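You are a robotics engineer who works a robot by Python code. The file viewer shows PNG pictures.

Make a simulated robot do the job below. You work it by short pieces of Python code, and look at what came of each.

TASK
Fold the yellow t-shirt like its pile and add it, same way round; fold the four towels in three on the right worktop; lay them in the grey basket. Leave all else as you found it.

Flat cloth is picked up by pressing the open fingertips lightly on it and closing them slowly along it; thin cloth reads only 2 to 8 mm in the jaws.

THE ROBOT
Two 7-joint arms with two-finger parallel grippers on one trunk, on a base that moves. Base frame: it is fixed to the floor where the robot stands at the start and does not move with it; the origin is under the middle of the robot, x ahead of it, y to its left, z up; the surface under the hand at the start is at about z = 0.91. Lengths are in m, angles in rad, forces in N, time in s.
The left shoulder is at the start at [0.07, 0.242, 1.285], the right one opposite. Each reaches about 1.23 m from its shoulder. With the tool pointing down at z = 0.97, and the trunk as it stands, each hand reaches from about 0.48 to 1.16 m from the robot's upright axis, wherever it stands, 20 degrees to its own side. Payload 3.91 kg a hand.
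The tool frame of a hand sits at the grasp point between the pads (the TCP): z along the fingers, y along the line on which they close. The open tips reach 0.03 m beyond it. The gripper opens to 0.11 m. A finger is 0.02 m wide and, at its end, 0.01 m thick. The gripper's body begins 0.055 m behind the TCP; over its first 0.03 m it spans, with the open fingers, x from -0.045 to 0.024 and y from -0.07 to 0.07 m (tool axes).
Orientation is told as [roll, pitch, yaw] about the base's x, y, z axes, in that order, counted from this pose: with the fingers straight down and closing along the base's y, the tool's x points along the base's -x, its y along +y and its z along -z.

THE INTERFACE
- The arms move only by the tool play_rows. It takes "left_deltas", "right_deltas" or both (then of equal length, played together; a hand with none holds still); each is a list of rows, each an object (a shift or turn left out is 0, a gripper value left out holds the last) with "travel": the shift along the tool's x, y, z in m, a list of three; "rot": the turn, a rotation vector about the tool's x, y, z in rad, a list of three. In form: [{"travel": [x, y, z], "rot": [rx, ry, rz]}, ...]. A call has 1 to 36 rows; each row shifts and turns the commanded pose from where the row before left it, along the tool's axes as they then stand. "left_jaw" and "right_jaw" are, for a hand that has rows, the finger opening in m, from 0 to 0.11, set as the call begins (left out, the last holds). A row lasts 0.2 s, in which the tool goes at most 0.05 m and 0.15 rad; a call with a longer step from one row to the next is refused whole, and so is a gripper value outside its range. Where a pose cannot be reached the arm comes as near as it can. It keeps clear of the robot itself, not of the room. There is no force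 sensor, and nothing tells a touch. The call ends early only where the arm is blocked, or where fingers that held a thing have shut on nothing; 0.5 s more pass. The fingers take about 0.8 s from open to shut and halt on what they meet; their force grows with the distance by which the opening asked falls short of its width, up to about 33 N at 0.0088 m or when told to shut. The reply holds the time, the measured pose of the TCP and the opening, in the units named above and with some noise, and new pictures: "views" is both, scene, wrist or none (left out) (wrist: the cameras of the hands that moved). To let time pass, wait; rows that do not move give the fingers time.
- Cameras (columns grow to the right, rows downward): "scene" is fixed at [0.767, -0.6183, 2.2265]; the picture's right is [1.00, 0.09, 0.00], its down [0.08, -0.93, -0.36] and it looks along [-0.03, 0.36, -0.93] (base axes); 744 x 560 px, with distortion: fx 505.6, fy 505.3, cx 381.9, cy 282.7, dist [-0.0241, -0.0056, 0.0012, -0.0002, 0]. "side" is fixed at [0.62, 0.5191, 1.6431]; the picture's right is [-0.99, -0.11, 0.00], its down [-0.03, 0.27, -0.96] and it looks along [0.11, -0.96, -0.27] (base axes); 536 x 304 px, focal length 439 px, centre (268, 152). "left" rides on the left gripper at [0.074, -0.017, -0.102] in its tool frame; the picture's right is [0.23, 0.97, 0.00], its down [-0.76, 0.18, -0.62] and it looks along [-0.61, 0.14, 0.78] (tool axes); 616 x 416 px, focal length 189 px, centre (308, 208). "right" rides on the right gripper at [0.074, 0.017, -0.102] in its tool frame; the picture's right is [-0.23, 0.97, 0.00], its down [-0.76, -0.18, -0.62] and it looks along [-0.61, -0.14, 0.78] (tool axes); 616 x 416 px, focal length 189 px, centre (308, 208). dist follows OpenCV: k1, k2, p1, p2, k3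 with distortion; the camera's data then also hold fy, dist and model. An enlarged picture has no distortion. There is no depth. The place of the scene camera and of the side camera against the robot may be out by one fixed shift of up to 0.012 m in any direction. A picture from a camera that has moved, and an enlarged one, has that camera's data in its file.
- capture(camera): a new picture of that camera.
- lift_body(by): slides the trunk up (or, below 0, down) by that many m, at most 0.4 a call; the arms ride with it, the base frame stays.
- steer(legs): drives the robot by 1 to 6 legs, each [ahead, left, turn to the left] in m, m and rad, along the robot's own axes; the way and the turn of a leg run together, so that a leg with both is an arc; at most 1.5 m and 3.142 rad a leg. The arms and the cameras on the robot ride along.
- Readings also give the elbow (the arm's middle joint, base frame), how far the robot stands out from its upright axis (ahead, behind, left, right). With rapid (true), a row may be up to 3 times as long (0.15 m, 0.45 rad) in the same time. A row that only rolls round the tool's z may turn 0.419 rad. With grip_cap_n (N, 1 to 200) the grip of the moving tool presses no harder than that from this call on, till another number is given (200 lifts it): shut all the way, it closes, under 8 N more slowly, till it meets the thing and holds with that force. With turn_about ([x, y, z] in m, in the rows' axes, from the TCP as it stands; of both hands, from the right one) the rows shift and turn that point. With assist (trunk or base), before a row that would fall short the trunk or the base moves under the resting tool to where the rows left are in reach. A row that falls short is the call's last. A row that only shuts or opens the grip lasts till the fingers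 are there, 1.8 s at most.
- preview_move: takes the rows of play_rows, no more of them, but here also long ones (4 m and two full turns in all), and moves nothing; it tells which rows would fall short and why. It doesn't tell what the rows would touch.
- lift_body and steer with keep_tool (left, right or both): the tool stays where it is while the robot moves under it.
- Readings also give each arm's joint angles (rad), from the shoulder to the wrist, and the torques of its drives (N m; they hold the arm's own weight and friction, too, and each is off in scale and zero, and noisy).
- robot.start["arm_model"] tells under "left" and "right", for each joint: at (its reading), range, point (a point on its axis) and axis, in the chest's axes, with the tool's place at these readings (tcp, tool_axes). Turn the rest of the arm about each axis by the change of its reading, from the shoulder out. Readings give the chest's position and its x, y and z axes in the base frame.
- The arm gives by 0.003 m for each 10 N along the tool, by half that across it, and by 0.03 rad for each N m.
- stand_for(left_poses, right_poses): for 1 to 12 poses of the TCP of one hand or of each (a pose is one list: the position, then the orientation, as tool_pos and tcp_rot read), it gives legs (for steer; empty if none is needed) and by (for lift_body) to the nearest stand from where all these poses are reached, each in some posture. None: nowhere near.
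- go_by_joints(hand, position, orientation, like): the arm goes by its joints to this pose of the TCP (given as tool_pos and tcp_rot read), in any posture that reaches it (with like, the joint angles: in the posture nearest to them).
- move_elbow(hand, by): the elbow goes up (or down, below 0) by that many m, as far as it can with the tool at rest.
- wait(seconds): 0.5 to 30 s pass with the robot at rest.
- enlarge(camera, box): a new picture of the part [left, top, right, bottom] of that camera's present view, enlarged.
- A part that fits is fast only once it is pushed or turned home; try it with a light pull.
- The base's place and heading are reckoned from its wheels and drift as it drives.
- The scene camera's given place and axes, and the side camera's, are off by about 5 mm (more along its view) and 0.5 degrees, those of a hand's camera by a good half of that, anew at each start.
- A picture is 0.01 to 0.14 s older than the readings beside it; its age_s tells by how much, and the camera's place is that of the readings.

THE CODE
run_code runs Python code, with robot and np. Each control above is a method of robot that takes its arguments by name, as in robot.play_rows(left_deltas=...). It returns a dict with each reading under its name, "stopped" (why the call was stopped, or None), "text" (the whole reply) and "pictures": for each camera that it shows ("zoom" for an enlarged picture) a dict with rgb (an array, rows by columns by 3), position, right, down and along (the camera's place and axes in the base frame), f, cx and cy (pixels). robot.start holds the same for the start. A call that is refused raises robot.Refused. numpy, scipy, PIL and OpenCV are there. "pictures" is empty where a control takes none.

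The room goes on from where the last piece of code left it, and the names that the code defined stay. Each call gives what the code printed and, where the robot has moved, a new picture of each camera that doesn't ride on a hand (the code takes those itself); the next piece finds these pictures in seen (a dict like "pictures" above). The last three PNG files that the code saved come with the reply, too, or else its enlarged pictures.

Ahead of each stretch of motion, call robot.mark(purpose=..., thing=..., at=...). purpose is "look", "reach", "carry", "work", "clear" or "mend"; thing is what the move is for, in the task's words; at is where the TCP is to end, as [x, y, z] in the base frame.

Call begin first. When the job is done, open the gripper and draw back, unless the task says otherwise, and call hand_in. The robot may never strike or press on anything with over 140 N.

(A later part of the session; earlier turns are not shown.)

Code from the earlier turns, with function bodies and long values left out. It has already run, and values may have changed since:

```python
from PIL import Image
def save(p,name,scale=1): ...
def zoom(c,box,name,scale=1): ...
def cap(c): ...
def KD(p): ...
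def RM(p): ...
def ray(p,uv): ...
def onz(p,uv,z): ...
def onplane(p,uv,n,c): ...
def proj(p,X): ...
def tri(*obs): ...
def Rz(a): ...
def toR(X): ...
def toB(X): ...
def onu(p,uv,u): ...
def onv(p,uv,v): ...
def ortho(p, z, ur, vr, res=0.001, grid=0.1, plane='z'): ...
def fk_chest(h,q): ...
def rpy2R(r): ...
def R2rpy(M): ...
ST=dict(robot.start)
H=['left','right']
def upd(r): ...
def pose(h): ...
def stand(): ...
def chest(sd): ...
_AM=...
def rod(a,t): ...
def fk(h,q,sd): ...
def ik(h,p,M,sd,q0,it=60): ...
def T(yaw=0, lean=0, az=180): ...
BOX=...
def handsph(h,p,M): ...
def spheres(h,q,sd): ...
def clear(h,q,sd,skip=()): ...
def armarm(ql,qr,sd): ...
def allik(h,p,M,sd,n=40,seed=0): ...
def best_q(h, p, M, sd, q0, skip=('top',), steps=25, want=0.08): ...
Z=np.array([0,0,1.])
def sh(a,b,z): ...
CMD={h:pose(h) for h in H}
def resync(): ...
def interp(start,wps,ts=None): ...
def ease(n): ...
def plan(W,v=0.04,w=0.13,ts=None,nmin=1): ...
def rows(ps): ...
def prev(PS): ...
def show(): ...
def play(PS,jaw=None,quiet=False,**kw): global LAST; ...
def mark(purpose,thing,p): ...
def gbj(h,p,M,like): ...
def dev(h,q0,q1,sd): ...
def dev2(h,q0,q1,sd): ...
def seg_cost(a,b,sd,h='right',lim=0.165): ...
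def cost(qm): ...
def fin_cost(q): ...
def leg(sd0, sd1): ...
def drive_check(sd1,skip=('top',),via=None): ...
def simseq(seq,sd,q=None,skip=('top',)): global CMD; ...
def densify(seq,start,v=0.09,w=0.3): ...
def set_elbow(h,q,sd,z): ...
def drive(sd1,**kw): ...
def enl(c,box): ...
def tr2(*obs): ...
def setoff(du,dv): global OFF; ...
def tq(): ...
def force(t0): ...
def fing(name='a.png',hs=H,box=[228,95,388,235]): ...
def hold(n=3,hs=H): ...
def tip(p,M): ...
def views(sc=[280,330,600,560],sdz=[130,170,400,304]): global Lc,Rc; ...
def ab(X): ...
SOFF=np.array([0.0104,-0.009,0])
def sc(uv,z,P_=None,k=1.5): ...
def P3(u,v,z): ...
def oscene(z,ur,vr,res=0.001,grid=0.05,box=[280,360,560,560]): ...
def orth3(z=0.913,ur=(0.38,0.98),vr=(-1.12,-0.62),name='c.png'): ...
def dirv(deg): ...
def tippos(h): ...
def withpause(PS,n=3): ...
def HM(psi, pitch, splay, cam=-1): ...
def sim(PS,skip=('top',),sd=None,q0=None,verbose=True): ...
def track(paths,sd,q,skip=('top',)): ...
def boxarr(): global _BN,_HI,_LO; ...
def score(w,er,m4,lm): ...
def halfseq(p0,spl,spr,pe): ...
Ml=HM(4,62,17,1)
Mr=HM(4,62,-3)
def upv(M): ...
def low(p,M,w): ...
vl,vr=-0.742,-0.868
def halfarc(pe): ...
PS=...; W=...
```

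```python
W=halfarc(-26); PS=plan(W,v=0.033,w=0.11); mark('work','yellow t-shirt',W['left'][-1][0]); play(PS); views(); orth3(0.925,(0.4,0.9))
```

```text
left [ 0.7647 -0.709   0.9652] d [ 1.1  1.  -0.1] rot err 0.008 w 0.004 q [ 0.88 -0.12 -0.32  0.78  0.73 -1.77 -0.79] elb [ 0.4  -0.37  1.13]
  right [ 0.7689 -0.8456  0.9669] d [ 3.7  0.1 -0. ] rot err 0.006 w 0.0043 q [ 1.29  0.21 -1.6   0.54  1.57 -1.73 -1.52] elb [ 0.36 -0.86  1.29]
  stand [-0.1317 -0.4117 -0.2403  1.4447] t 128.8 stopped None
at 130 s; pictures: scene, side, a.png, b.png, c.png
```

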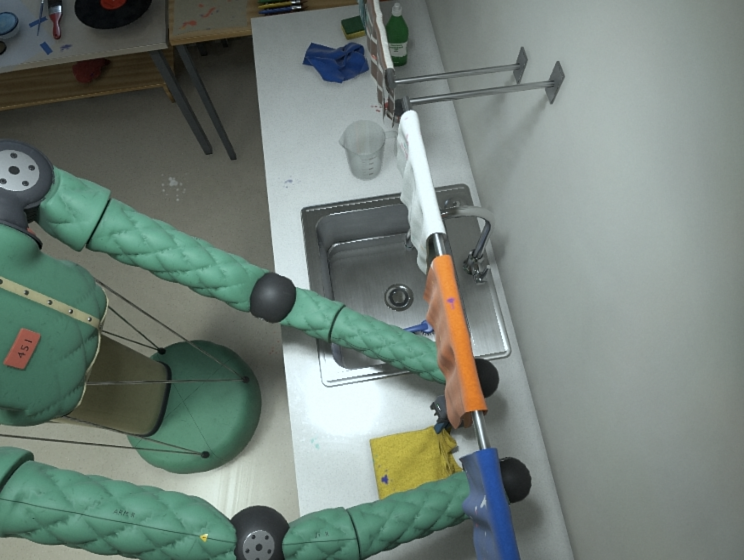

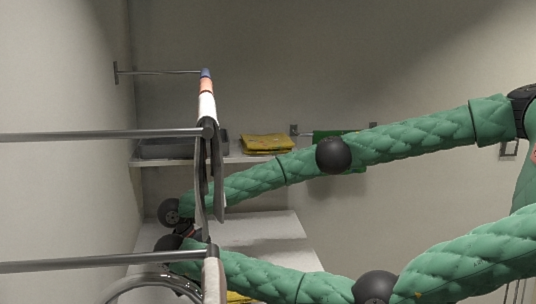

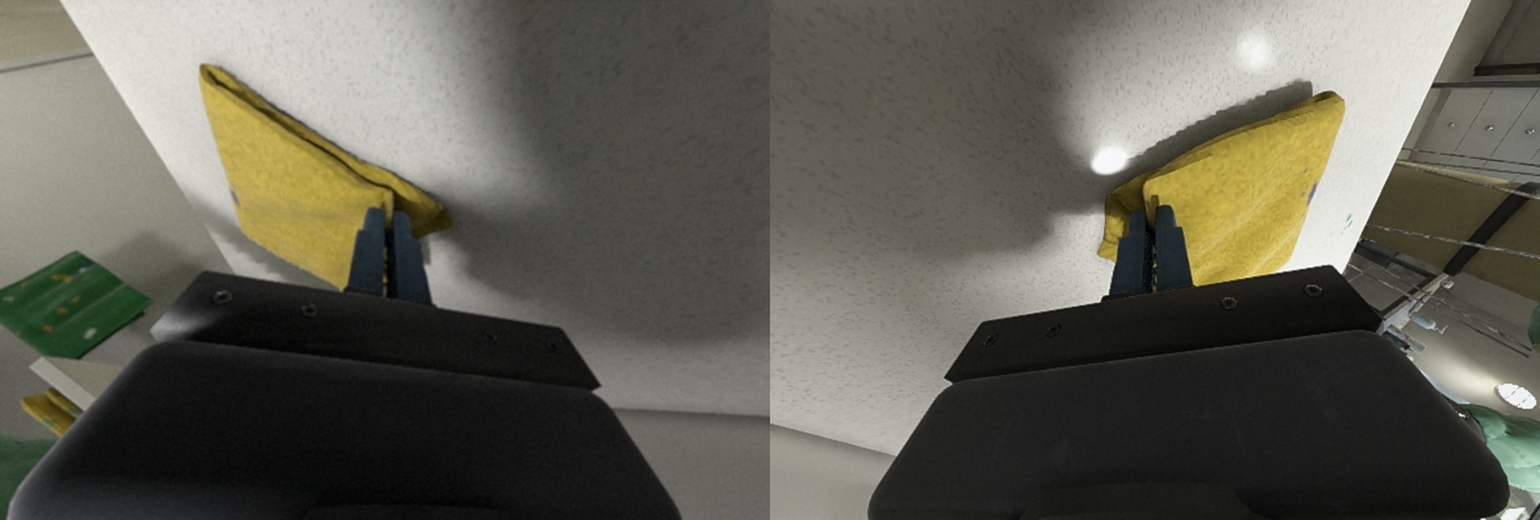

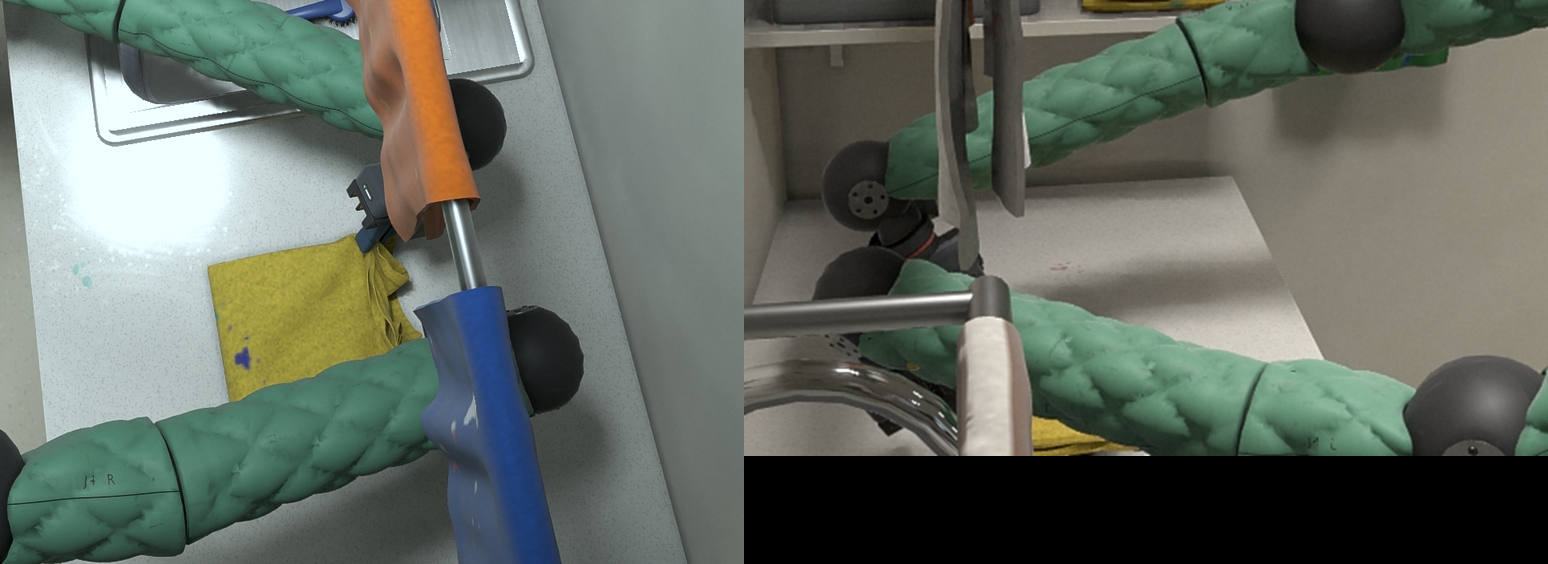

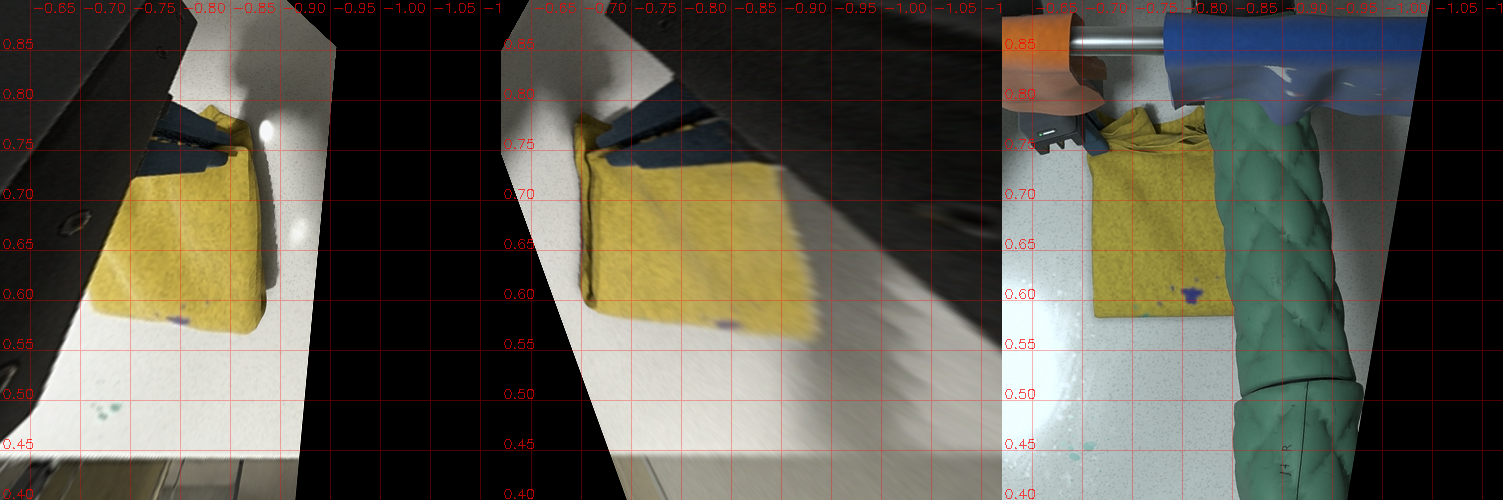

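```python
tl,tr_=tippos('left'),tippos('right'); print(tl,tr_)
Ml=HM(4,-4,17,1);Mr=HM(4,-4,-3)
W={'left':[tip(tl+[0.014,0,0.0],HM(4,-17,19,1)),tip(P3(0.776,tl[1]-0.003,0.932),HM(4,-8,18,1)),tip(P3(0.777,tl[1]-0.004,0.9205),Ml)],
   'right':[tip(tr_+[0.013,0,0.0],HM(4,-17,-3)),tip(P3(0.774,tr_[1]+0.002,0.93),HM(4,-8,-3)),tip(P3(0.775,tr_[1]+0.003,0.917),Mr)]}
PS=withpause(plan(W,v=0.015),2); q=sim(PS); mark('work','yellow t-shirt',W['left'][-1][0]); play(PS,jaw=0.022); fing('c.png',box=[180,60,440,240]); views()
```

```text
[ 0.752 -0.721  0.94 ] [ 0.752 -0.845  0.94 ]
 sim left n 7 err 0.000 [ 0.82 -0.1  -0.47  0.92  0.54 -1.55 -0.81] elb [ 0.39 -0.36  1.1 ] (0.26, 'q6', 0) [('top*', (0.072, 2)), ('wallB', (0.118, 2)), ('tap', (0.141, 0))]
 sim right n 7 err 0.000 [ 1.25  0.39 -1.56  0.88  1.48 -1.35 -1.38] elb [ 0.32 -0.95  1.28] (0.28, 'q6', 0) [('top*', (0.079, 2)), ('blue', (0.1, 3)), ('shelf', (0.103, 7))]
 arms 0.051
  left [ 0.7794 -0.7151  0.9496] d [1.1 1.  0.5] rot err 0.002 w 0.0221 q [ 0.81 -0.08 -0.46  0.96  0.54 -1.56 -0.8 ] elb [ 0.38 -0.35  1.1 ]
  right [ 0.779  -0.8414  0.9484] d [1.8 2.  1.5] rot err 0.000 w 0.0223 q [ 1.27  0.39 -1.59  0.91  1.49 -1.34 -1.36] elb [ 0.31 -0.95  1.29]
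  stand [-0.1316 -0.4116 -0.2403  1.4453] t 132.3 stopped None
at 134 s; pictures: scene, side, c.png, a.png, b.png
```

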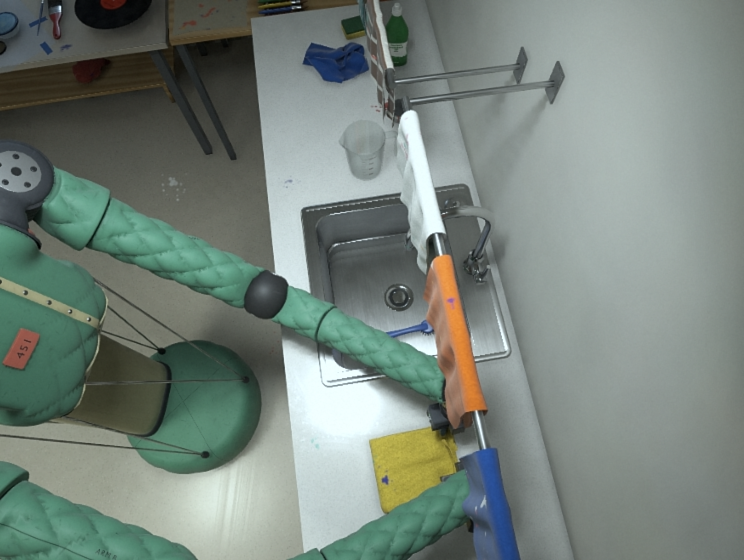

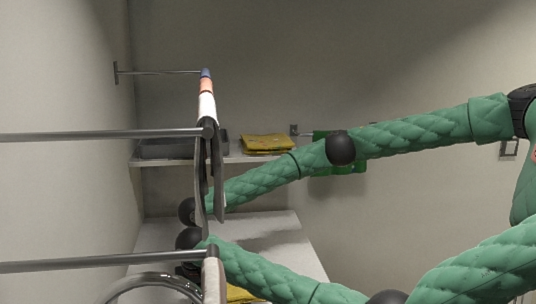

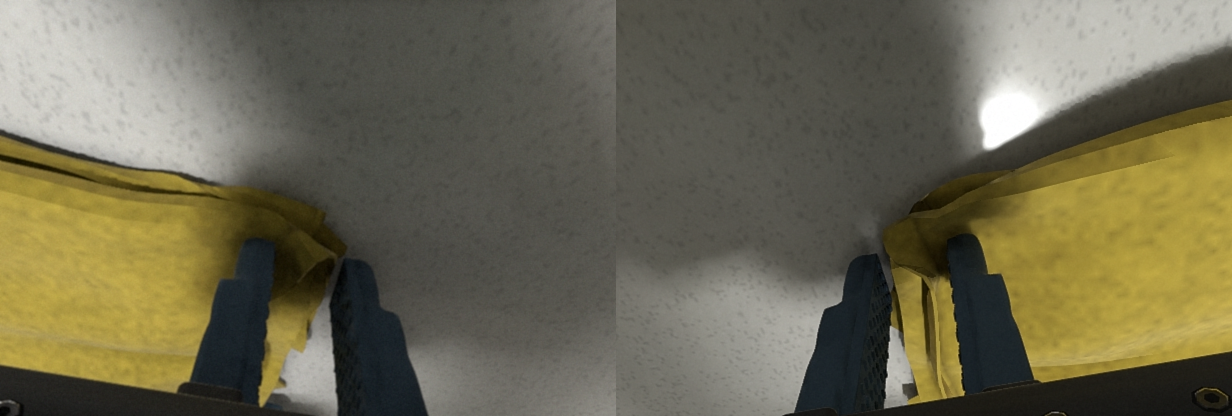

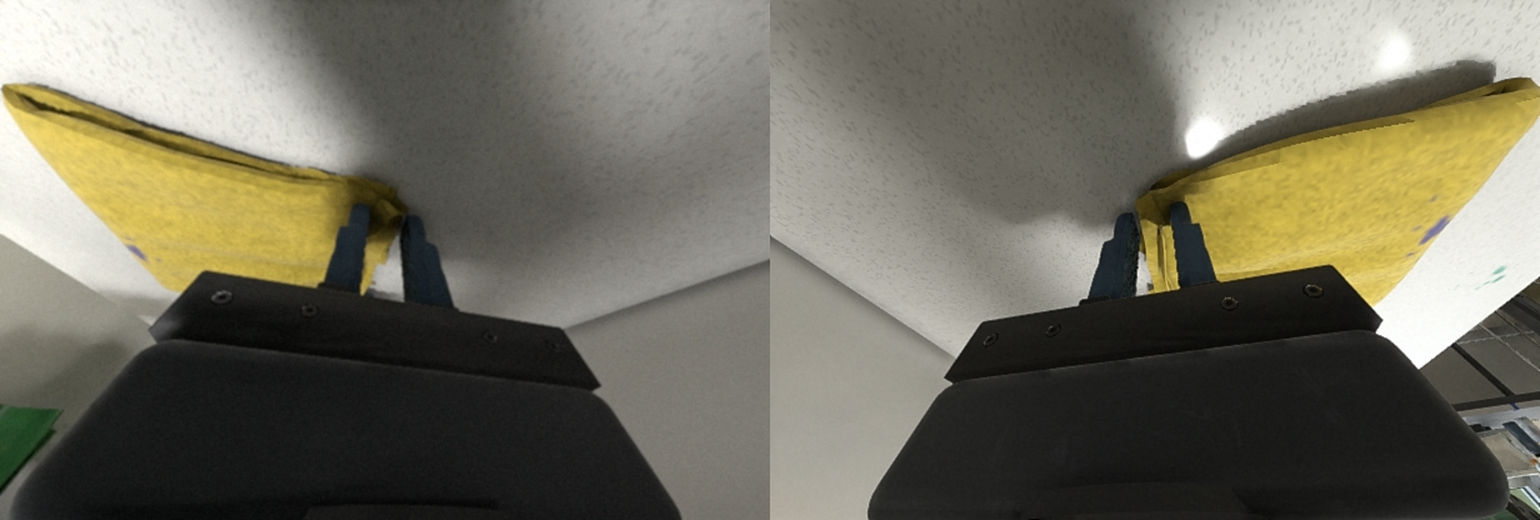

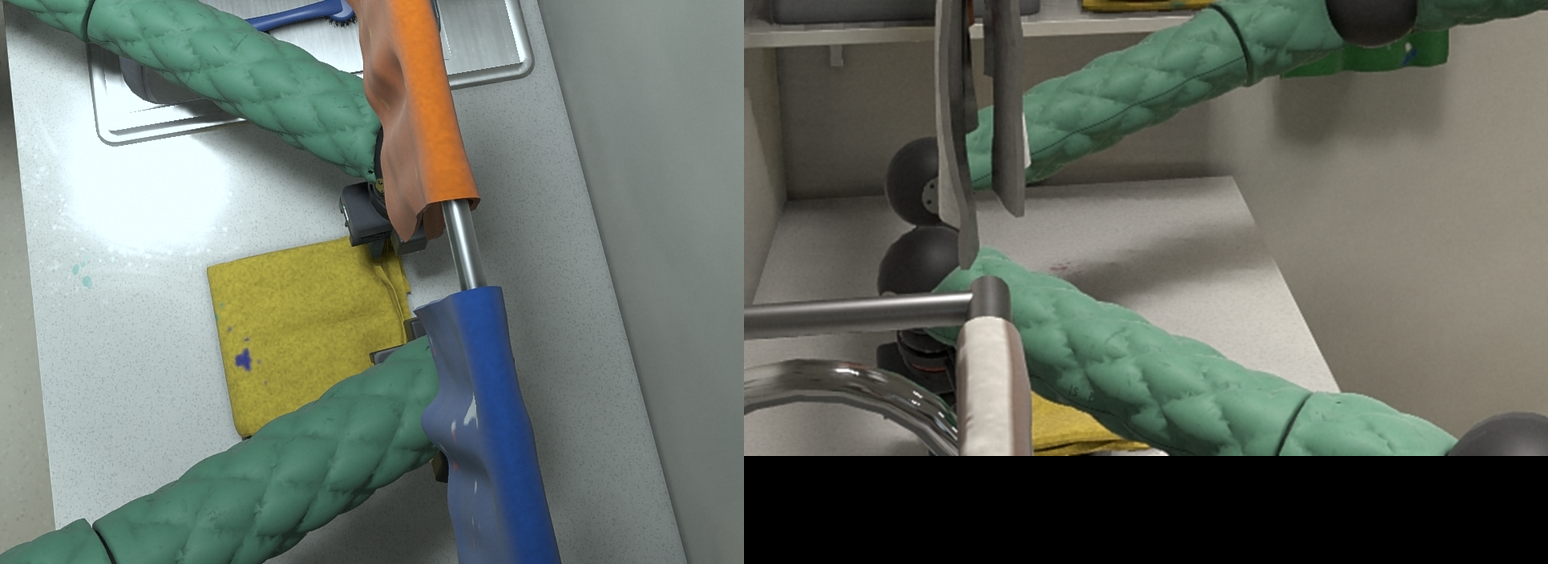

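```python
tl,tr_=tippos('left'),tippos('right'); d=np.array([-0.236,-0.012,0])
W={'left':[tip(tl+d-0.001*Z,Ml)],'right':[tip(tr_+d,Mr)]}
PS=plan(W,v=0.028); q=sim(PS); mark('carry','yellow t-shirt',W['left'][-1][0]); play(PS); views(); orth3(0.925,(0.25,0.7))
```

```text
sim left n 10 err 0.000 [ 0.45 -0.07 -0.59  1.56  0.43 -1.75 -0.54] elb [ 0.24 -0.31  0.97] (0.26, 'q6', 10) [('top*', (0.061, 8)), ('wallB', (0.148, 0)), ('tap', (0.162, 0))]
 sim right n 10 err 0.000 [ 1.21  0.83 -1.65  1.65  1.37 -1.28 -1.03] elb [ 0.16 -1.11  1.3 ] (0.67, 'q6', 0) [('shelf', (0.048, 7)), ('pile', (0.082, 5)), ('top*', (0.085, 10))]
 arms 0.050
  left [ 0.5426 -0.7265  0.9491] d [0.2 1.7 1. ] rot err 0.001 w 0.0221 q [ 0.44 -0.06 -0.57  1.58  0.43 -1.76 -0.55] elb [ 0.23 -0.31  0.97]
  right [ 0.5424 -0.8535  0.9476] d [1.2 1.9 0.7] rot err 0.002 w 0.0223 q [ 1.23  0.82 -1.66  1.66  1.37 -1.28 -1.01] elb [ 0.15 -1.11  1.31]
  stand [-0.1316 -0.4116 -0.2403  1.4444] t 136.0 stopped None
at 136 s; pictures: scene, side, a.png, b.png, c.png
```

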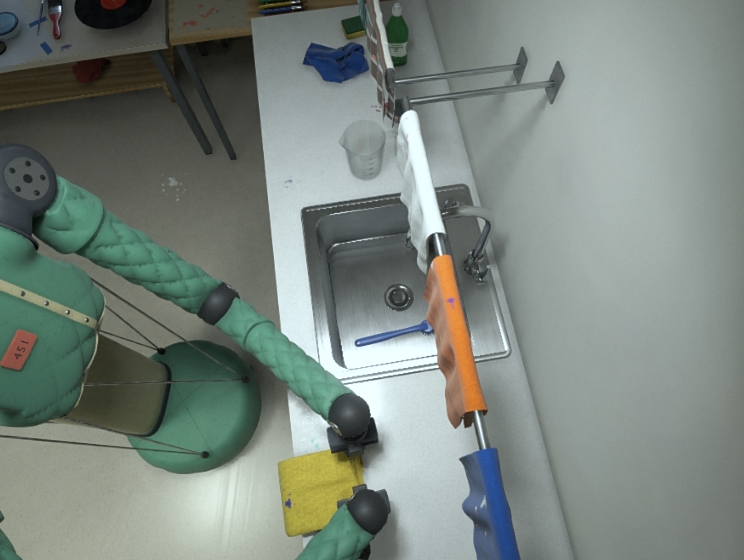

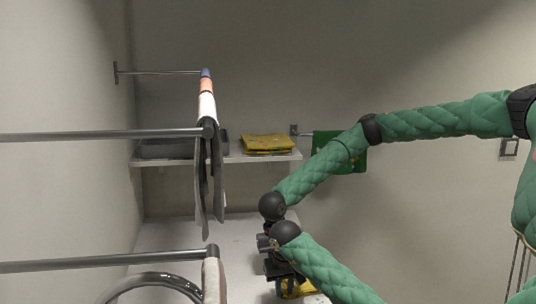

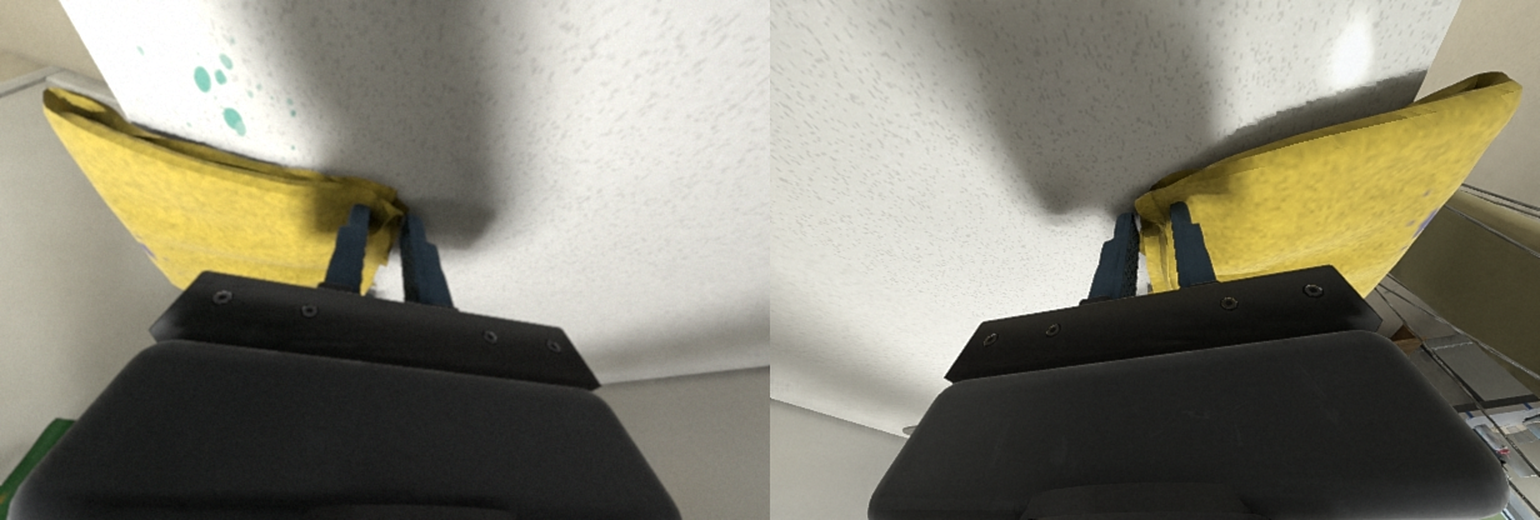

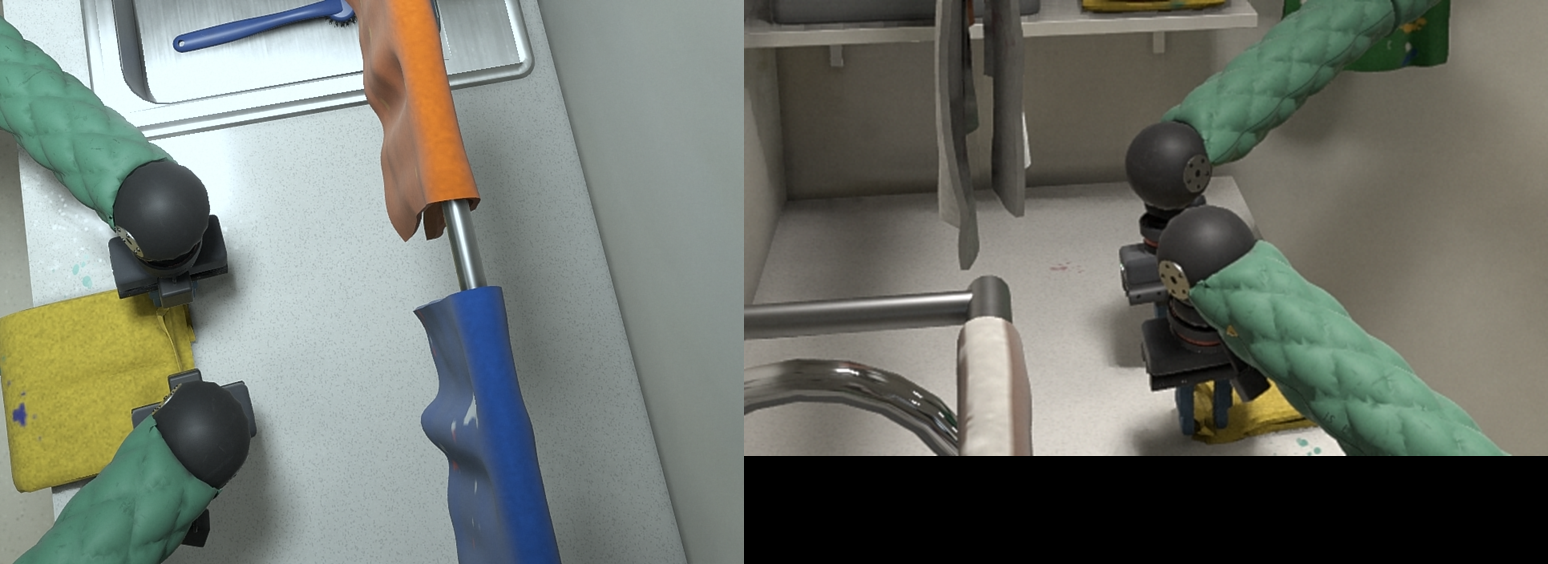

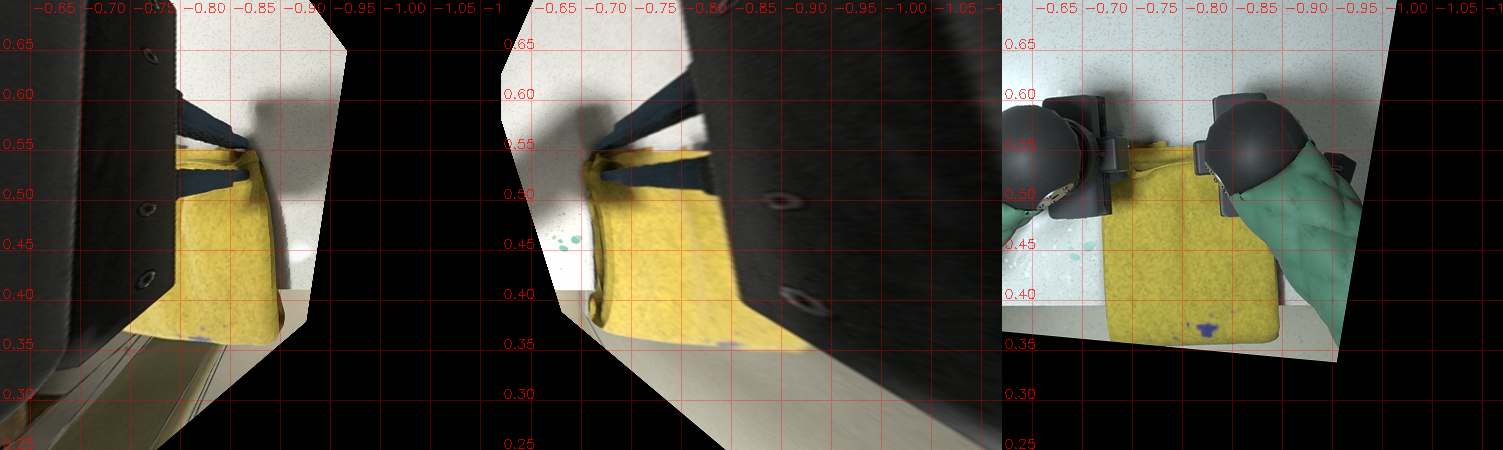

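```python
vc=-0.812; pu=0.533
sq=[('pre',{'left':[tip(P3(0.54,-0.72,0.97),HM(4,0,22,1)),tip(P3(0.52,-0.64,1.05),HM(4,10,45,1)),tip(P3(0.50,-0.58,1.10),HM(4,15,60,1))],
            'right':[tip(P3(0.535,-0.853,0.965),HM(3,5,-3)),tip(P3(0.37,-0.825,0.985),HM(2,45,0)),tip(P3(0.325,vc,0.925),HM(1,78,0))]}),
('in',{'right':[tip(P3(0.384,vc,0.918),HM(1,78,0))]}),
('lift',{'right':[tip(P3(0.41,vc,0.99),HM(1,58,0)),tip(P3(0.47,vc,1.08),HM(1,22,0)),tip(P3(0.49,vc-0.01,1.16),HM(1,4,0))]}),
('carry',{'right':[tip(P3(0.50,-0.88,1.35),HM(40,0,0)),tip(P3(0.52,-1.02,1.47),HM(80,-8,0)),tip(P3(pu,-1.26,1.46),HM(93,-28,0))]}),
('lay',{'right':[tip(P3(pu,-1.25,1.41),HM(93,-32,0)),tip(P3(pu,-1.19,1.355),HM(93,-55,0)),tip(P3(pu,-1.148,1.275),HM(93,-82,0))]}),
('out',{'right':[tip(P3(pu,-1.07,1.28),HM(93,-82,0))]})]
q=simseq(sq,stand())
```

```text
pre
 sim left n 12 err 0.000 [ 0.14  0.13 -0.27  2.18  0.84 -1.38 -0.85] elb [ 0.12 -0.16  0.92] (0.24, 'q6', 1) [('top*', (0.063, 0)), ('orange', (0.192, 3)), ('white', (0.215, 6))]
 sim right n 12 err 0.000 [ 0.52  1.2  -1.6   2.19 -1.09 -0.99  0.48] elb [-0.12 -1.17  1.24] (0.16, 'q4', 8) [('grail', (0.051, 4)), ('green', (0.057, 3)), ('shelf', (0.062, 0))]
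 arms 0.050
in
 sim right n 2 err 0.000 [ 0.58  1.14 -1.57  2.11 -1.01 -0.94  0.46] elb [-0.09 -1.16  1.22] (0.33, 'q4', 0) [('top*', (0.087, 2)), ('wallR', (0.109, 0)), ('grail', (0.109, 2))]
 arms 0.311
lift
 sim right n 11 err 0.000 [ 1.45  0.98 -1.55  2.04  1.42 -1.48 -0.77] elb [ 0.11 -1.16  1.4 ] (0.21, 'q4', 4) [('grail', (0.055, 6)), ('green', (0.069, 7)), ('top*', (0.087, 0))]
 arms 0.228
carry
 sim right n 16 err 0.050 [ 2.31  1.02 -2.26  1.51  1.39 -1.58 -2.93] elb [ 0.02 -1.15  1.63] (0.03, 'q6', 10) [('wallR', (0.087, 16)), ('green', (0.104, 0)), ('blue', (0.108, 8))]
 arms 0.264
lay
 sim right n 9 err 0.050 [ 2.06  0.78 -2.54  1.81  0.66 -1.86 -2.39] elb [ 0.16 -1.11  1.6 ] (0.03, 'q3', 9) [('shelf', (0.03, 9)), ('pile', (0.05, 7)), ('blue', (0.071, 7))]
 arms 0.345
out
 sim right n 2 err 0.000 [ 2.04  0.72 -2.48  1.88  0.74 -1.97 -2.33] elb [ 0.19 -1.08  1.61] (0.03, 'q3', 0) [('shelf', (0.03, 0)), ('pile', (0.052, 0)), ('blue', (0.074, 2))]
 arms 0.305
at 136 s; pictures: none, as the robot has not moved
```

```python
def carryseq(h,cam,pe=-80):
    o='left' if h=='right' else 'right'
    park={'left':[tip(P3(0.54,-0.72,0.97),HM(4,0,22,1)),tip(P3(0.52,-0.64,1.05),HM(4,10,45,1)),tip(P3(0.50,-0.58,1.10),HM(4,15,60,1))],
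          'right':[tip(P3(0.535,-0.853,0.965),HM(3,5,-3)),tip(P3(0.40,-0.92,0.98),HM(0,20,0)),tip(P3(0.27,-1.02,0.93),HM(-10,30,0))]}
    flip=(h=='right' and cam==1)
    first=[tip(P3(0.535,-0.853 if h=='right' else -0.73,0.97),HM(-50 if flip else 3,5,-3 if h=='right' else 15,-1 if h=='right' else 1)),tip(P3(0.37,-0.825 if h=='right' else -0.79,0.99),HM(2,45,0,cam)@(Rz(-0.6) if flip else np.eye(3))),tip(P3(0.325,vc,0.925),HM(1,70,0,cam))]
    return [('pre',{h:first,o:park[o]}),('in',{h:[tip(P3(0.384,vc,0.918),HM(1,70,0,cam))]}),
    ('lift',{h:[tip(P3(0.41,vc,0.99),HM(1,54,0,cam)),tip(P3(0.47,vc,1.08),HM(1,22,0,cam)),tip(P3(0.49,vc-0.01,1.16),HM(1,4,0,cam))]}),
    ('carry',{h:[tip(P3(0.50,-0.88,1.35),HM(40,0,0,cam)),tip(P3(0.52,-1.02,1.47),HM(80,-12,0,cam)),tip(P3(pu,-1.26,1.46),HM(93,-30,0,cam))]}),
    ('lay',{h:[tip(P3(pu,-1.25,1.41),HM(93,-34,0,cam)),tip(P3(pu,-1.19,1.355),HM(93,-55,0,cam)),tip(P3(pu,-1.148,1.275),HM(93,pe,0,cam))]}),
    ('out',{h:[tip(P3(pu,-1.08,1.285),HM(93,pe,0,cam))]})]
qs={h:np.array(ST[h+'_joint angles']) for h in H}; s0=stand()
for h,cam in(('right',1),('left',1)):
    sq=carryseq(h,cam,-75); w,er,m4,lm,q1=track(densify(sq[:3],dict(CMD)),s0,qs); print(h,w,er,lm,q1)
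    res=[]
    for du in(-0.08,0,0.08):
      for dv in(-0.14,-0.07,0,0.07,0.14):
        for dh in(-25,-12,0,12):
          for z in(1.444,):
            sd_=np.array([s0[0]+du,s0[1]+dv,s0[2]+np.radians(dh),z]); st={k:fk(k,q1[k],sd_)[:2] for k in H}
            w,er,m4,lm,q=track(densify(sq[3:],st),sd_,q1); c2=min(clear('left' if h=='right' else 'right',q1['left' if h=='right' else 'right'],sd_,('top',)).values())
            res.append((score((min(w[0],c2),),er,m4,lm),(du,dv,dh,z),w,round(c2,3),er,m4,lm))
    res.sort(key=lambda r:-r[0])
    for r in res[:6]: print('  ',r)
    print('  here',[r for r in res if r[1][:3]==(0,0,0)])
```

```text
right (0.045, 'r grail 6') 0.0 (0.03, 'r q7 13') {'left': array([ 0.1401,  0.1298, -0.268 ,  2.1765,  0.8426, -1.3734, -0.8505]), 'right': array([ 0.9006,  0.8517, -0.8529,  2.0369,  1.2031, -1.8494,  2.2718])}
   (0.061, (0.08, 0.14, 12, 1.444), (0.04, 'r shelf 14'), np.float64(0.076), 0.0, 1.42, (0.14, 'r q6 5'))
   (0.049, (-0.08, 0.14, 12, 1.444), (0.04, 'r shelf 13'), np.float64(0.164), 0.0, 1.02, (0.06, 'r q6 6'))
   (0.048, (0, 0.07, -12, 1.444), (0.04, 'r shelf 12'), np.float64(0.243), 0.0, 1.16, (0.05, 'r q6 5'))
   (0.048, (0.08, 0.07, -25, 1.444), (0.04, 'r shelf 13'), np.float64(0.207), 0.0, 1.2, (0.05, 'r q6 1'))
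   (0.046, (-0.08, -0.07, -12, 1.444), (0.04, 'r shelf 13'), np.float64(0.315), 0.0, 1.2, (0.04, 'r q6 1'))
   (0.046, (-0.08, 0, -12, 1.444), (0.04, 'r shelf 12'), np.float64(0.315), 0.0, 1.06, (0.04, 'r q6 1'))
  here [(0.044, (0, 0, 0, 1.444), (0.04, 'r shelf 11'), np.float64(0.222), 0.0, 1.45, (0.03, 'r q6 12'))]
left (0.054, 'arms 3') 0.0 (-0.03, 'l q2 10') {'left': array([ 1.1046, -0.0178, -1.1521,  1.5705,  0.983 , -1.9539,  0.0445]), 'right': array([ 0.984 ,  1.5349, -1.7356,  2.1946,  0.472 , -0.678 , -0.4189])}
   (0.044, (-0.08, -0.07, -25, 1.444), (0.04, 'l shelf 17'), np.float64(0.091), 0.0, 0.81, (0.03, 'l q6 7'))
   (0.043, (0, 0, -25, 1.444), (0.04, 'l shelf 14'), np.float64(0.161), 0.0, 0.67, (0.02, 'l q6 4'))
   (0.033, (0, -0.07, -25, 1.444), (0.028, 'l white 6'), np.float64(0.091), 0.0, 1.01, (0.03, 'l q6 6'))
   (np.float64(0.029), (0, -0.07, -12, 1.444), (0.04, 'l shelf 12'), np.float64(0.04), 0.0, 0.71, (-0.07, 'l q2 9'))
   (np.float64(0.026), (-0.08, -0.14, -25, 1.444), (0.04, 'l shelf 18'), np.float64(0.021), 0.0, 1.09, (0.03, 'l q6 8'))
   (0.026, (0, -0.14, -25, 1.444), (0.02, 'l white 7'), np.float64(0.021), 0.0, 1.25, (0.04, 'l q6 7'))
  here [(-0.38, (0, 0, 0, 1.444), (0.04, 'l shelf 11'), np.float64(0.079), 0.134, 0.7, (-0.12, 'l q2 9'))]
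at 136 s; pictures: none, as the robot has not moved
```

```python
for k,(lo,hi) in BOX.items(): print(k,np.round(lo,3),np.round(hi,3))
print(_AM['right']['rg'],_AM['left']['rg'])
show(); views()
```

```text
top [ 0.387 -1.338  0.   ] [1.004 0.792 0.91 ]
shelf [ 0.409 -1.338  1.195] [ 1.004 -1.088  1.22 ]
wallB [ 1.002 -1.988  0.   ] [1.504 2.012 3.   ]
wallR [-1.996 -1.988  0.   ] [ 2.004 -1.338  3.   ]
rail [ 0.724 -1.048  1.505] [ 0.75  -0.178  1.535]
brk [ 0.734 -1.023  1.51 ] [ 1.004 -1.003  1.53 ]
brkL [ 0.734 -0.208  1.51 ] [ 1.004 -0.188  1.53 ]
white [ 0.704 -0.458  1.345] [ 0.764 -0.208  1.53 ]
orange [ 0.704 -0.728  1.345] [ 0.764 -0.478  1.53 ]
blue [ 0.704 -1.008  1.345] [ 0.764 -0.763  1.53 ]
green [ 0.094 -1.308  1.07 ] [ 0.339 -1.263  1.275]
grail [ 0.044 -1.338  1.24 ] [ 0.424 -1.268  1.27 ]
rail2 [ 0.704 -0.068  1.2  ] [0.764 0.712 1.435]
basket [ 0.659 -1.328  1.22 ] [ 0.979 -1.113  1.285]
pile [ 0.439 -1.338  1.22 ] [ 0.619 -1.113  1.258]
tap [ 0.734 -0.348  0.91 ] [ 0.974 -0.228  1.27 ]
jug [ 0.504 -0.008  0.91 ] [0.744 0.172 1.08 ]
[[-1.1519  2.9671]
 [-0.4014  2.5656]
 [-2.5656  2.5656]
 [ 0.0349  2.5133]
 [-2.8623  2.8623]
 [-2.0071  2.0071]
 [-3.002   3.002 ]] [[-1.1519  2.9671]
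 [-0.4014  2.5656]
 [-2.5656  2.5656]
 [ 0.0349  2.5133]
 [-2.8623  2.8623]
 [-2.0071  2.0071]
 [-3.002   3.002 ]]
  left [ 0.5426 -0.7265  0.9491] d [0.2 1.7 1. ] rot err 0.001 w 0.0221 q [ 0.44 -0.06 -0.57  1.58  0.43 -1.76 -0.55] elb [ 0.23 -0.31  0.97]
  right [ 0.5424 -0.8535  0.9476] d [1.2 1.9 0.7] rot err 0.002 w 0.0223 q [ 1.23  0.82 -1.66  1.66  1.37 -1.28 -1.01] elb [ 0.15 -1.11  1.31]
  stand [-0.1316 -0.4116 -0.2403  1.4444] t 136.0 stopped None
at 136 s; pictures: a.png, b.png
```

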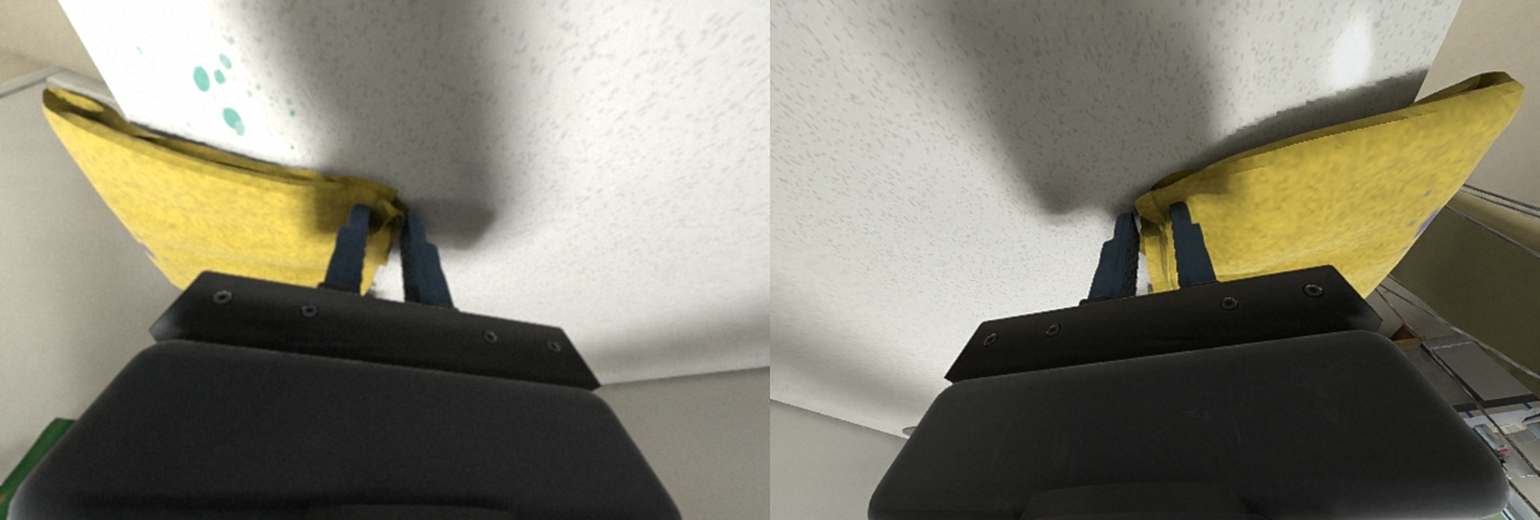

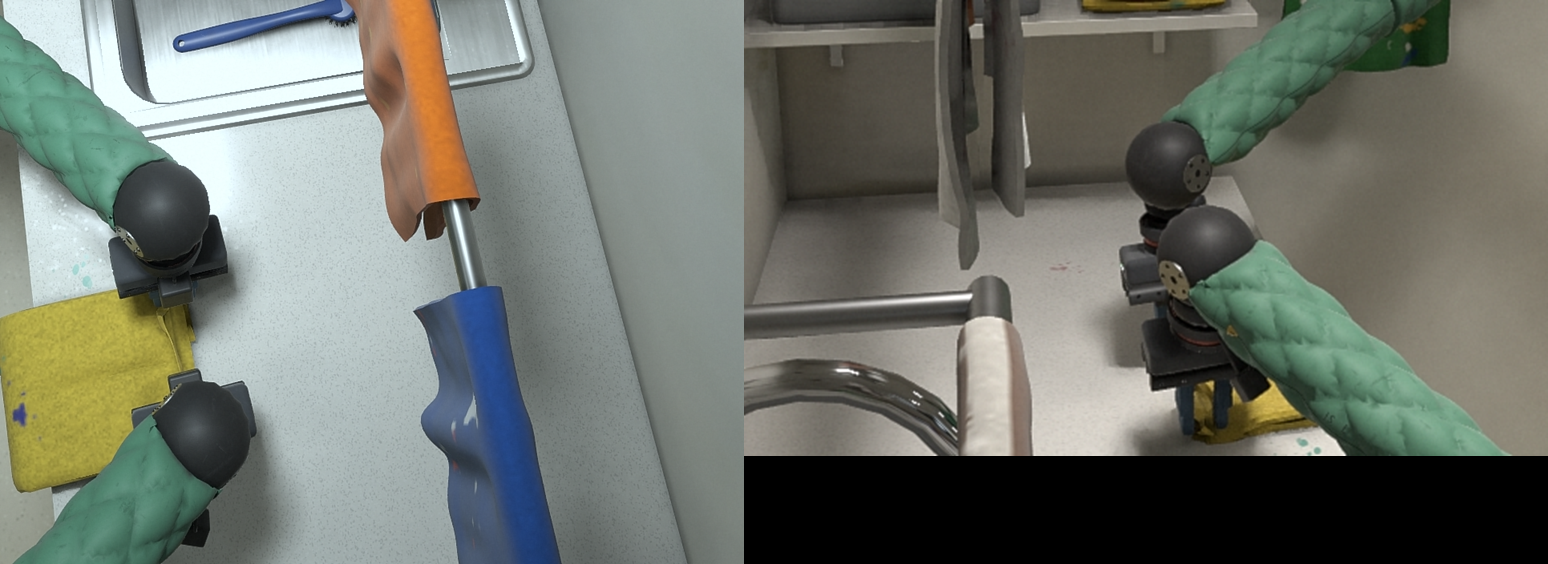

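```python
S=cap('scene'); Sd=cap('side')
a=np.array(Image.fromarray(S['rgb']).resize((1116,840),Image.LANCZOS)); Image.fromarray(a).save('a.png')
zoom('side',[150,100,400,240],'b.png',1.5)
save(Sd,'c.png',2)
print(vc,pu,SOFF,OFF)
```

```text
-0.812 0.533 [ 0.0104 -0.009   0.    ] [0.004 0.012 0.   ]
at 136 s; pictures: a.png, b.png, c.png
```

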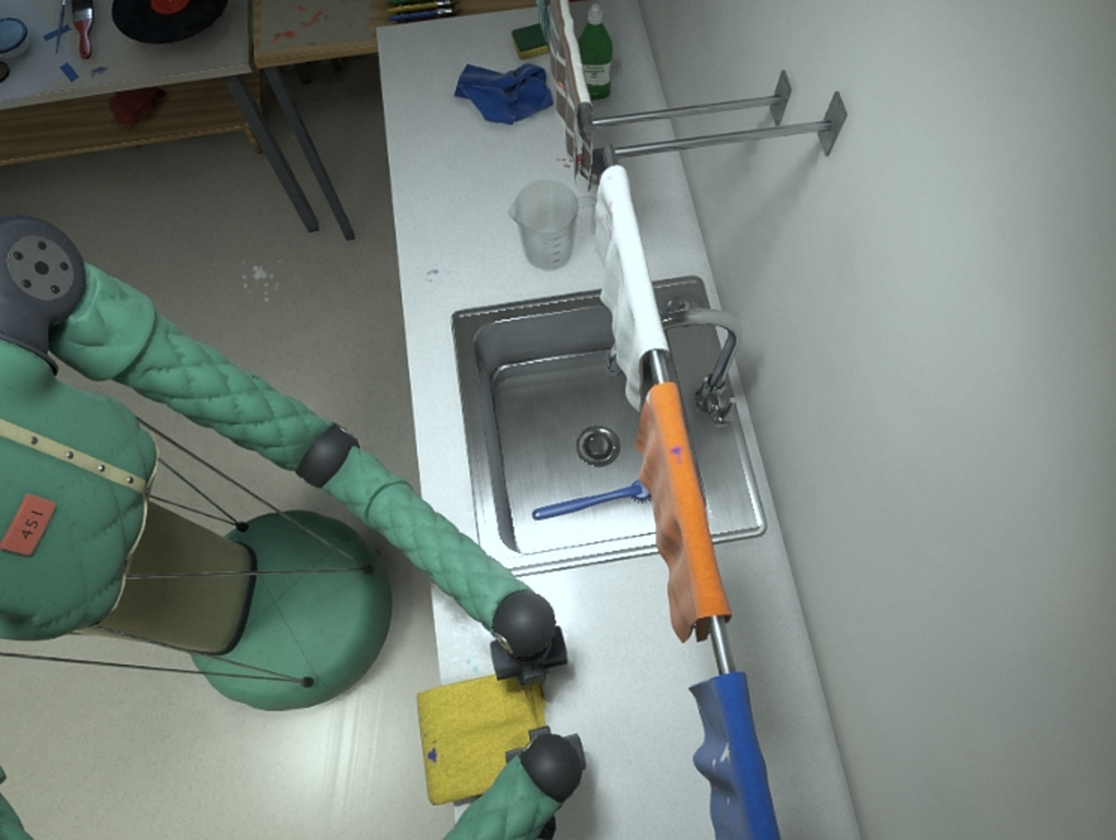

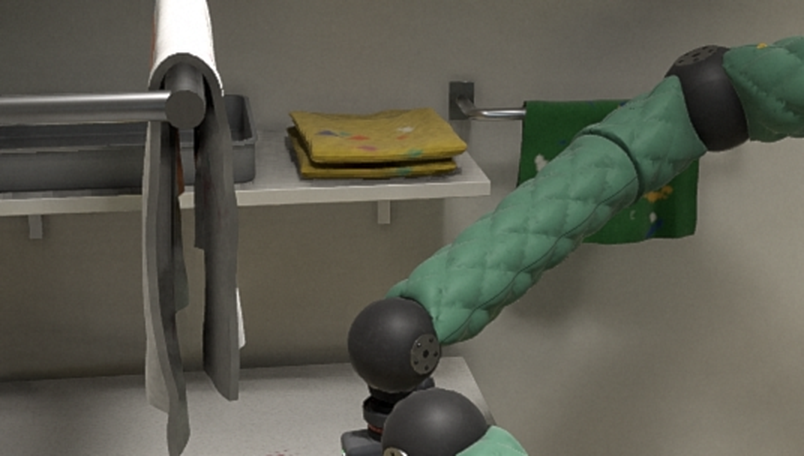

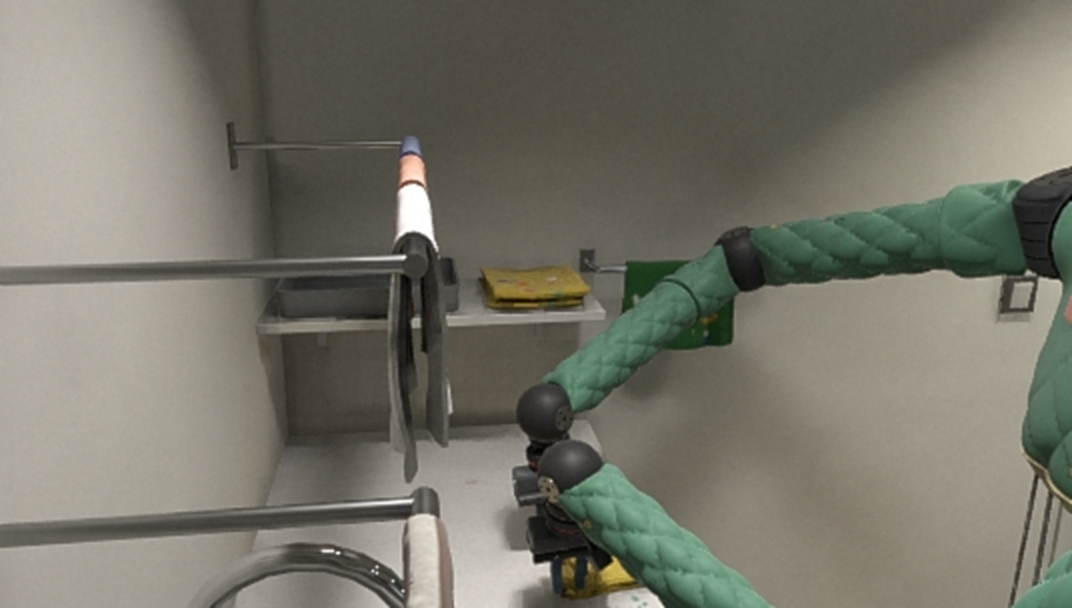

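```python
boxarr()
def carryseq2(h,cam,s,pe=-72,pg=70):
    o='left' if h=='right' else 'right'
    park={'left':[tip(P3(0.54,-0.72,0.97),HM(4,0,22,1)),tip(P3(0.52,-0.64,1.05),HM(4,10,45,1)),tip(P3(0.50,-0.58,1.10),HM(4,15,60,1))],
          'right':[tip(P3(0.535,-0.853,0.965),HM(3,5,-3)),tip(P3(0.40,-0.92,0.98),HM(0,20,0)),tip(P3(0.27,-1.02,0.93),HM(-10,30,0))]}
    flip=(h=='right' and cam==1)
    Mg=HM(1,pg,s,cam); g=P3(0.384,vc,0.918); pre=g-0.065*Mg[:,2]*np.array([1,1,0.3])
    first=[tip(P3(0.535,-0.853 if h=='right' else -0.73,0.97),HM(-50 if flip else 3,5,-3 if h=='right' else 15,-1 if h=='right' else 1)),tip(P3(0.37,-0.81 if h=='right' else -0.77,0.99),HM(2,45,s*0.7,cam)@(Rz(-0.6) if flip else np.eye(3))),tip(pre,Mg)]
    return [('pre',{h:first,o:park[o]}),('in',{h:[tip(g,Mg)]}),
    ('lift',{h:[tip(P3(0.41,vc,0.99),HM(1,54,s,cam)),tip(P3(0.47,vc,1.08),HM(1,22,s,cam)),tip(P3(0.49,vc-0.01,1.16),HM(1,4,s,cam))]}),
    ('carry',{h:[tip(P3(0.50,-0.88,1.35),HM(40,0,s,cam)),tip(P3(0.52,-1.02,1.47),HM(80,-12,s,cam)),tip(P3(pu,-1.26,1.46),HM(93,-30,s,cam))]}),
    ('lay',{h:[tip(P3(pu,-1.25,1.41),HM(93,-34,s,cam)),tip(P3(pu,-1.19,1.355),HM(93,-55,s,cam)),tip(P3(pu,-1.148,1.275),HM(93,pe,s,cam))]}),
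    ('out',{h:[tip(P3(pu,-1.08,1.285),HM(93,pe,s,cam))]})]
qn={h:np.array(ST[h+'_joint angles']) for h in H}; sd0=stand()
import time; t0=time.time()
for h,cam in [('right',-1),('right',1),('left',1)]:
    for s in [0,15,25,35]:
        paths=densify(carryseq2(h,cam,s),dict(CMD))
        w,er,m4,lm,q=track(paths,sd0,qn)
        print(h,cam,s,len(paths),w,er,m4,lm,q[h].round(2),score(w,er,m4,lm))
print(time.time()-t0)
```

```text
right -1 0 26 (0.044, 'r shelf 24') 0.048 1.53 (0.03, 'r q6 17') [ 2.1   0.75 -2.47  1.89  0.86 -1.84 -2.37] -0.096
right -1 15 25 (0.033, 'r shelf 23') 0.044 1.64 (0.08, 'r q7 18') [ 2.1   0.88 -2.44  2.01  0.59 -1.72 -2.43] -0.087
right -1 25 25 (0.023, 'r shelf 23') 0.044 1.68 (0.06, 'r q7 21') [ 2.11  0.96 -2.45  2.07  0.42 -1.6  -2.46] -0.1
right -1 35 26 (0.012, 'r shelf 24') 0.043 1.67 (0.02, 'r q3 24') [ 2.15  1.03 -2.51  2.11  0.27 -1.45 -2.46] -0.114
right 1 0 33 (0.044, 'r grail 6') 0.0 1.45 (0.03, 'r q7 13') [ 1.96  0.85 -2.26  1.88  0.72 -1.95  0.66] 0.048
right 1 15 33 (0.039, 'r shelf 31') 0.0 1.57 (0.04, 'r q7 12') [ 1.36  1.06 -1.49  2.01  0.2  -1.91  0.26] 0.045
right 1 25 33 (0.032, 'r shelf 31') 0.0 1.58 (0.07, 'r q6 18') [ 1.42  1.14 -1.58  2.07  0.17 -1.72  0.29] 0.043
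right 1 35 34 (0.022, 'r shelf 32') 0.031 1.58 (-0.13, 'r q2 21') [ 0.53 -0.3   0.49  2.11 -0.47 -1.06 -1.55] -0.091
left 1 0 26 (0.044, 'l shelf 24') 0.148 0.69 (-0.12, 'l q2 22') [ 1.42 -0.03 -1.54  1.35  1.1  -0.33  1.89] -0.418
left 1 15 26 (0.039, 'l shelf 24') 0.208 0.72 (-0.13, 'l q2 18') [ 1.29 -0.06 -1.42  1.43  0.46 -0.62  2.33] -0.604
left 1 25 26 (0.032, 'l shelf 24') 0.232 0.73 (-0.13, 'l q2 22') [ 1.4  -0.09 -1.55  1.45  0.25 -0.76  2.68] -0.683
left 1 35 26 (0.022, 'l shelf 24') 0.252 0.8 (-0.12, 'l q2 22') [ 1.47 -0.14 -1.65  1.45  0.16 -0.95  2.87] -0.752
1.882418155670166
at 136 s; pictures: none, as the robot has not moved
```

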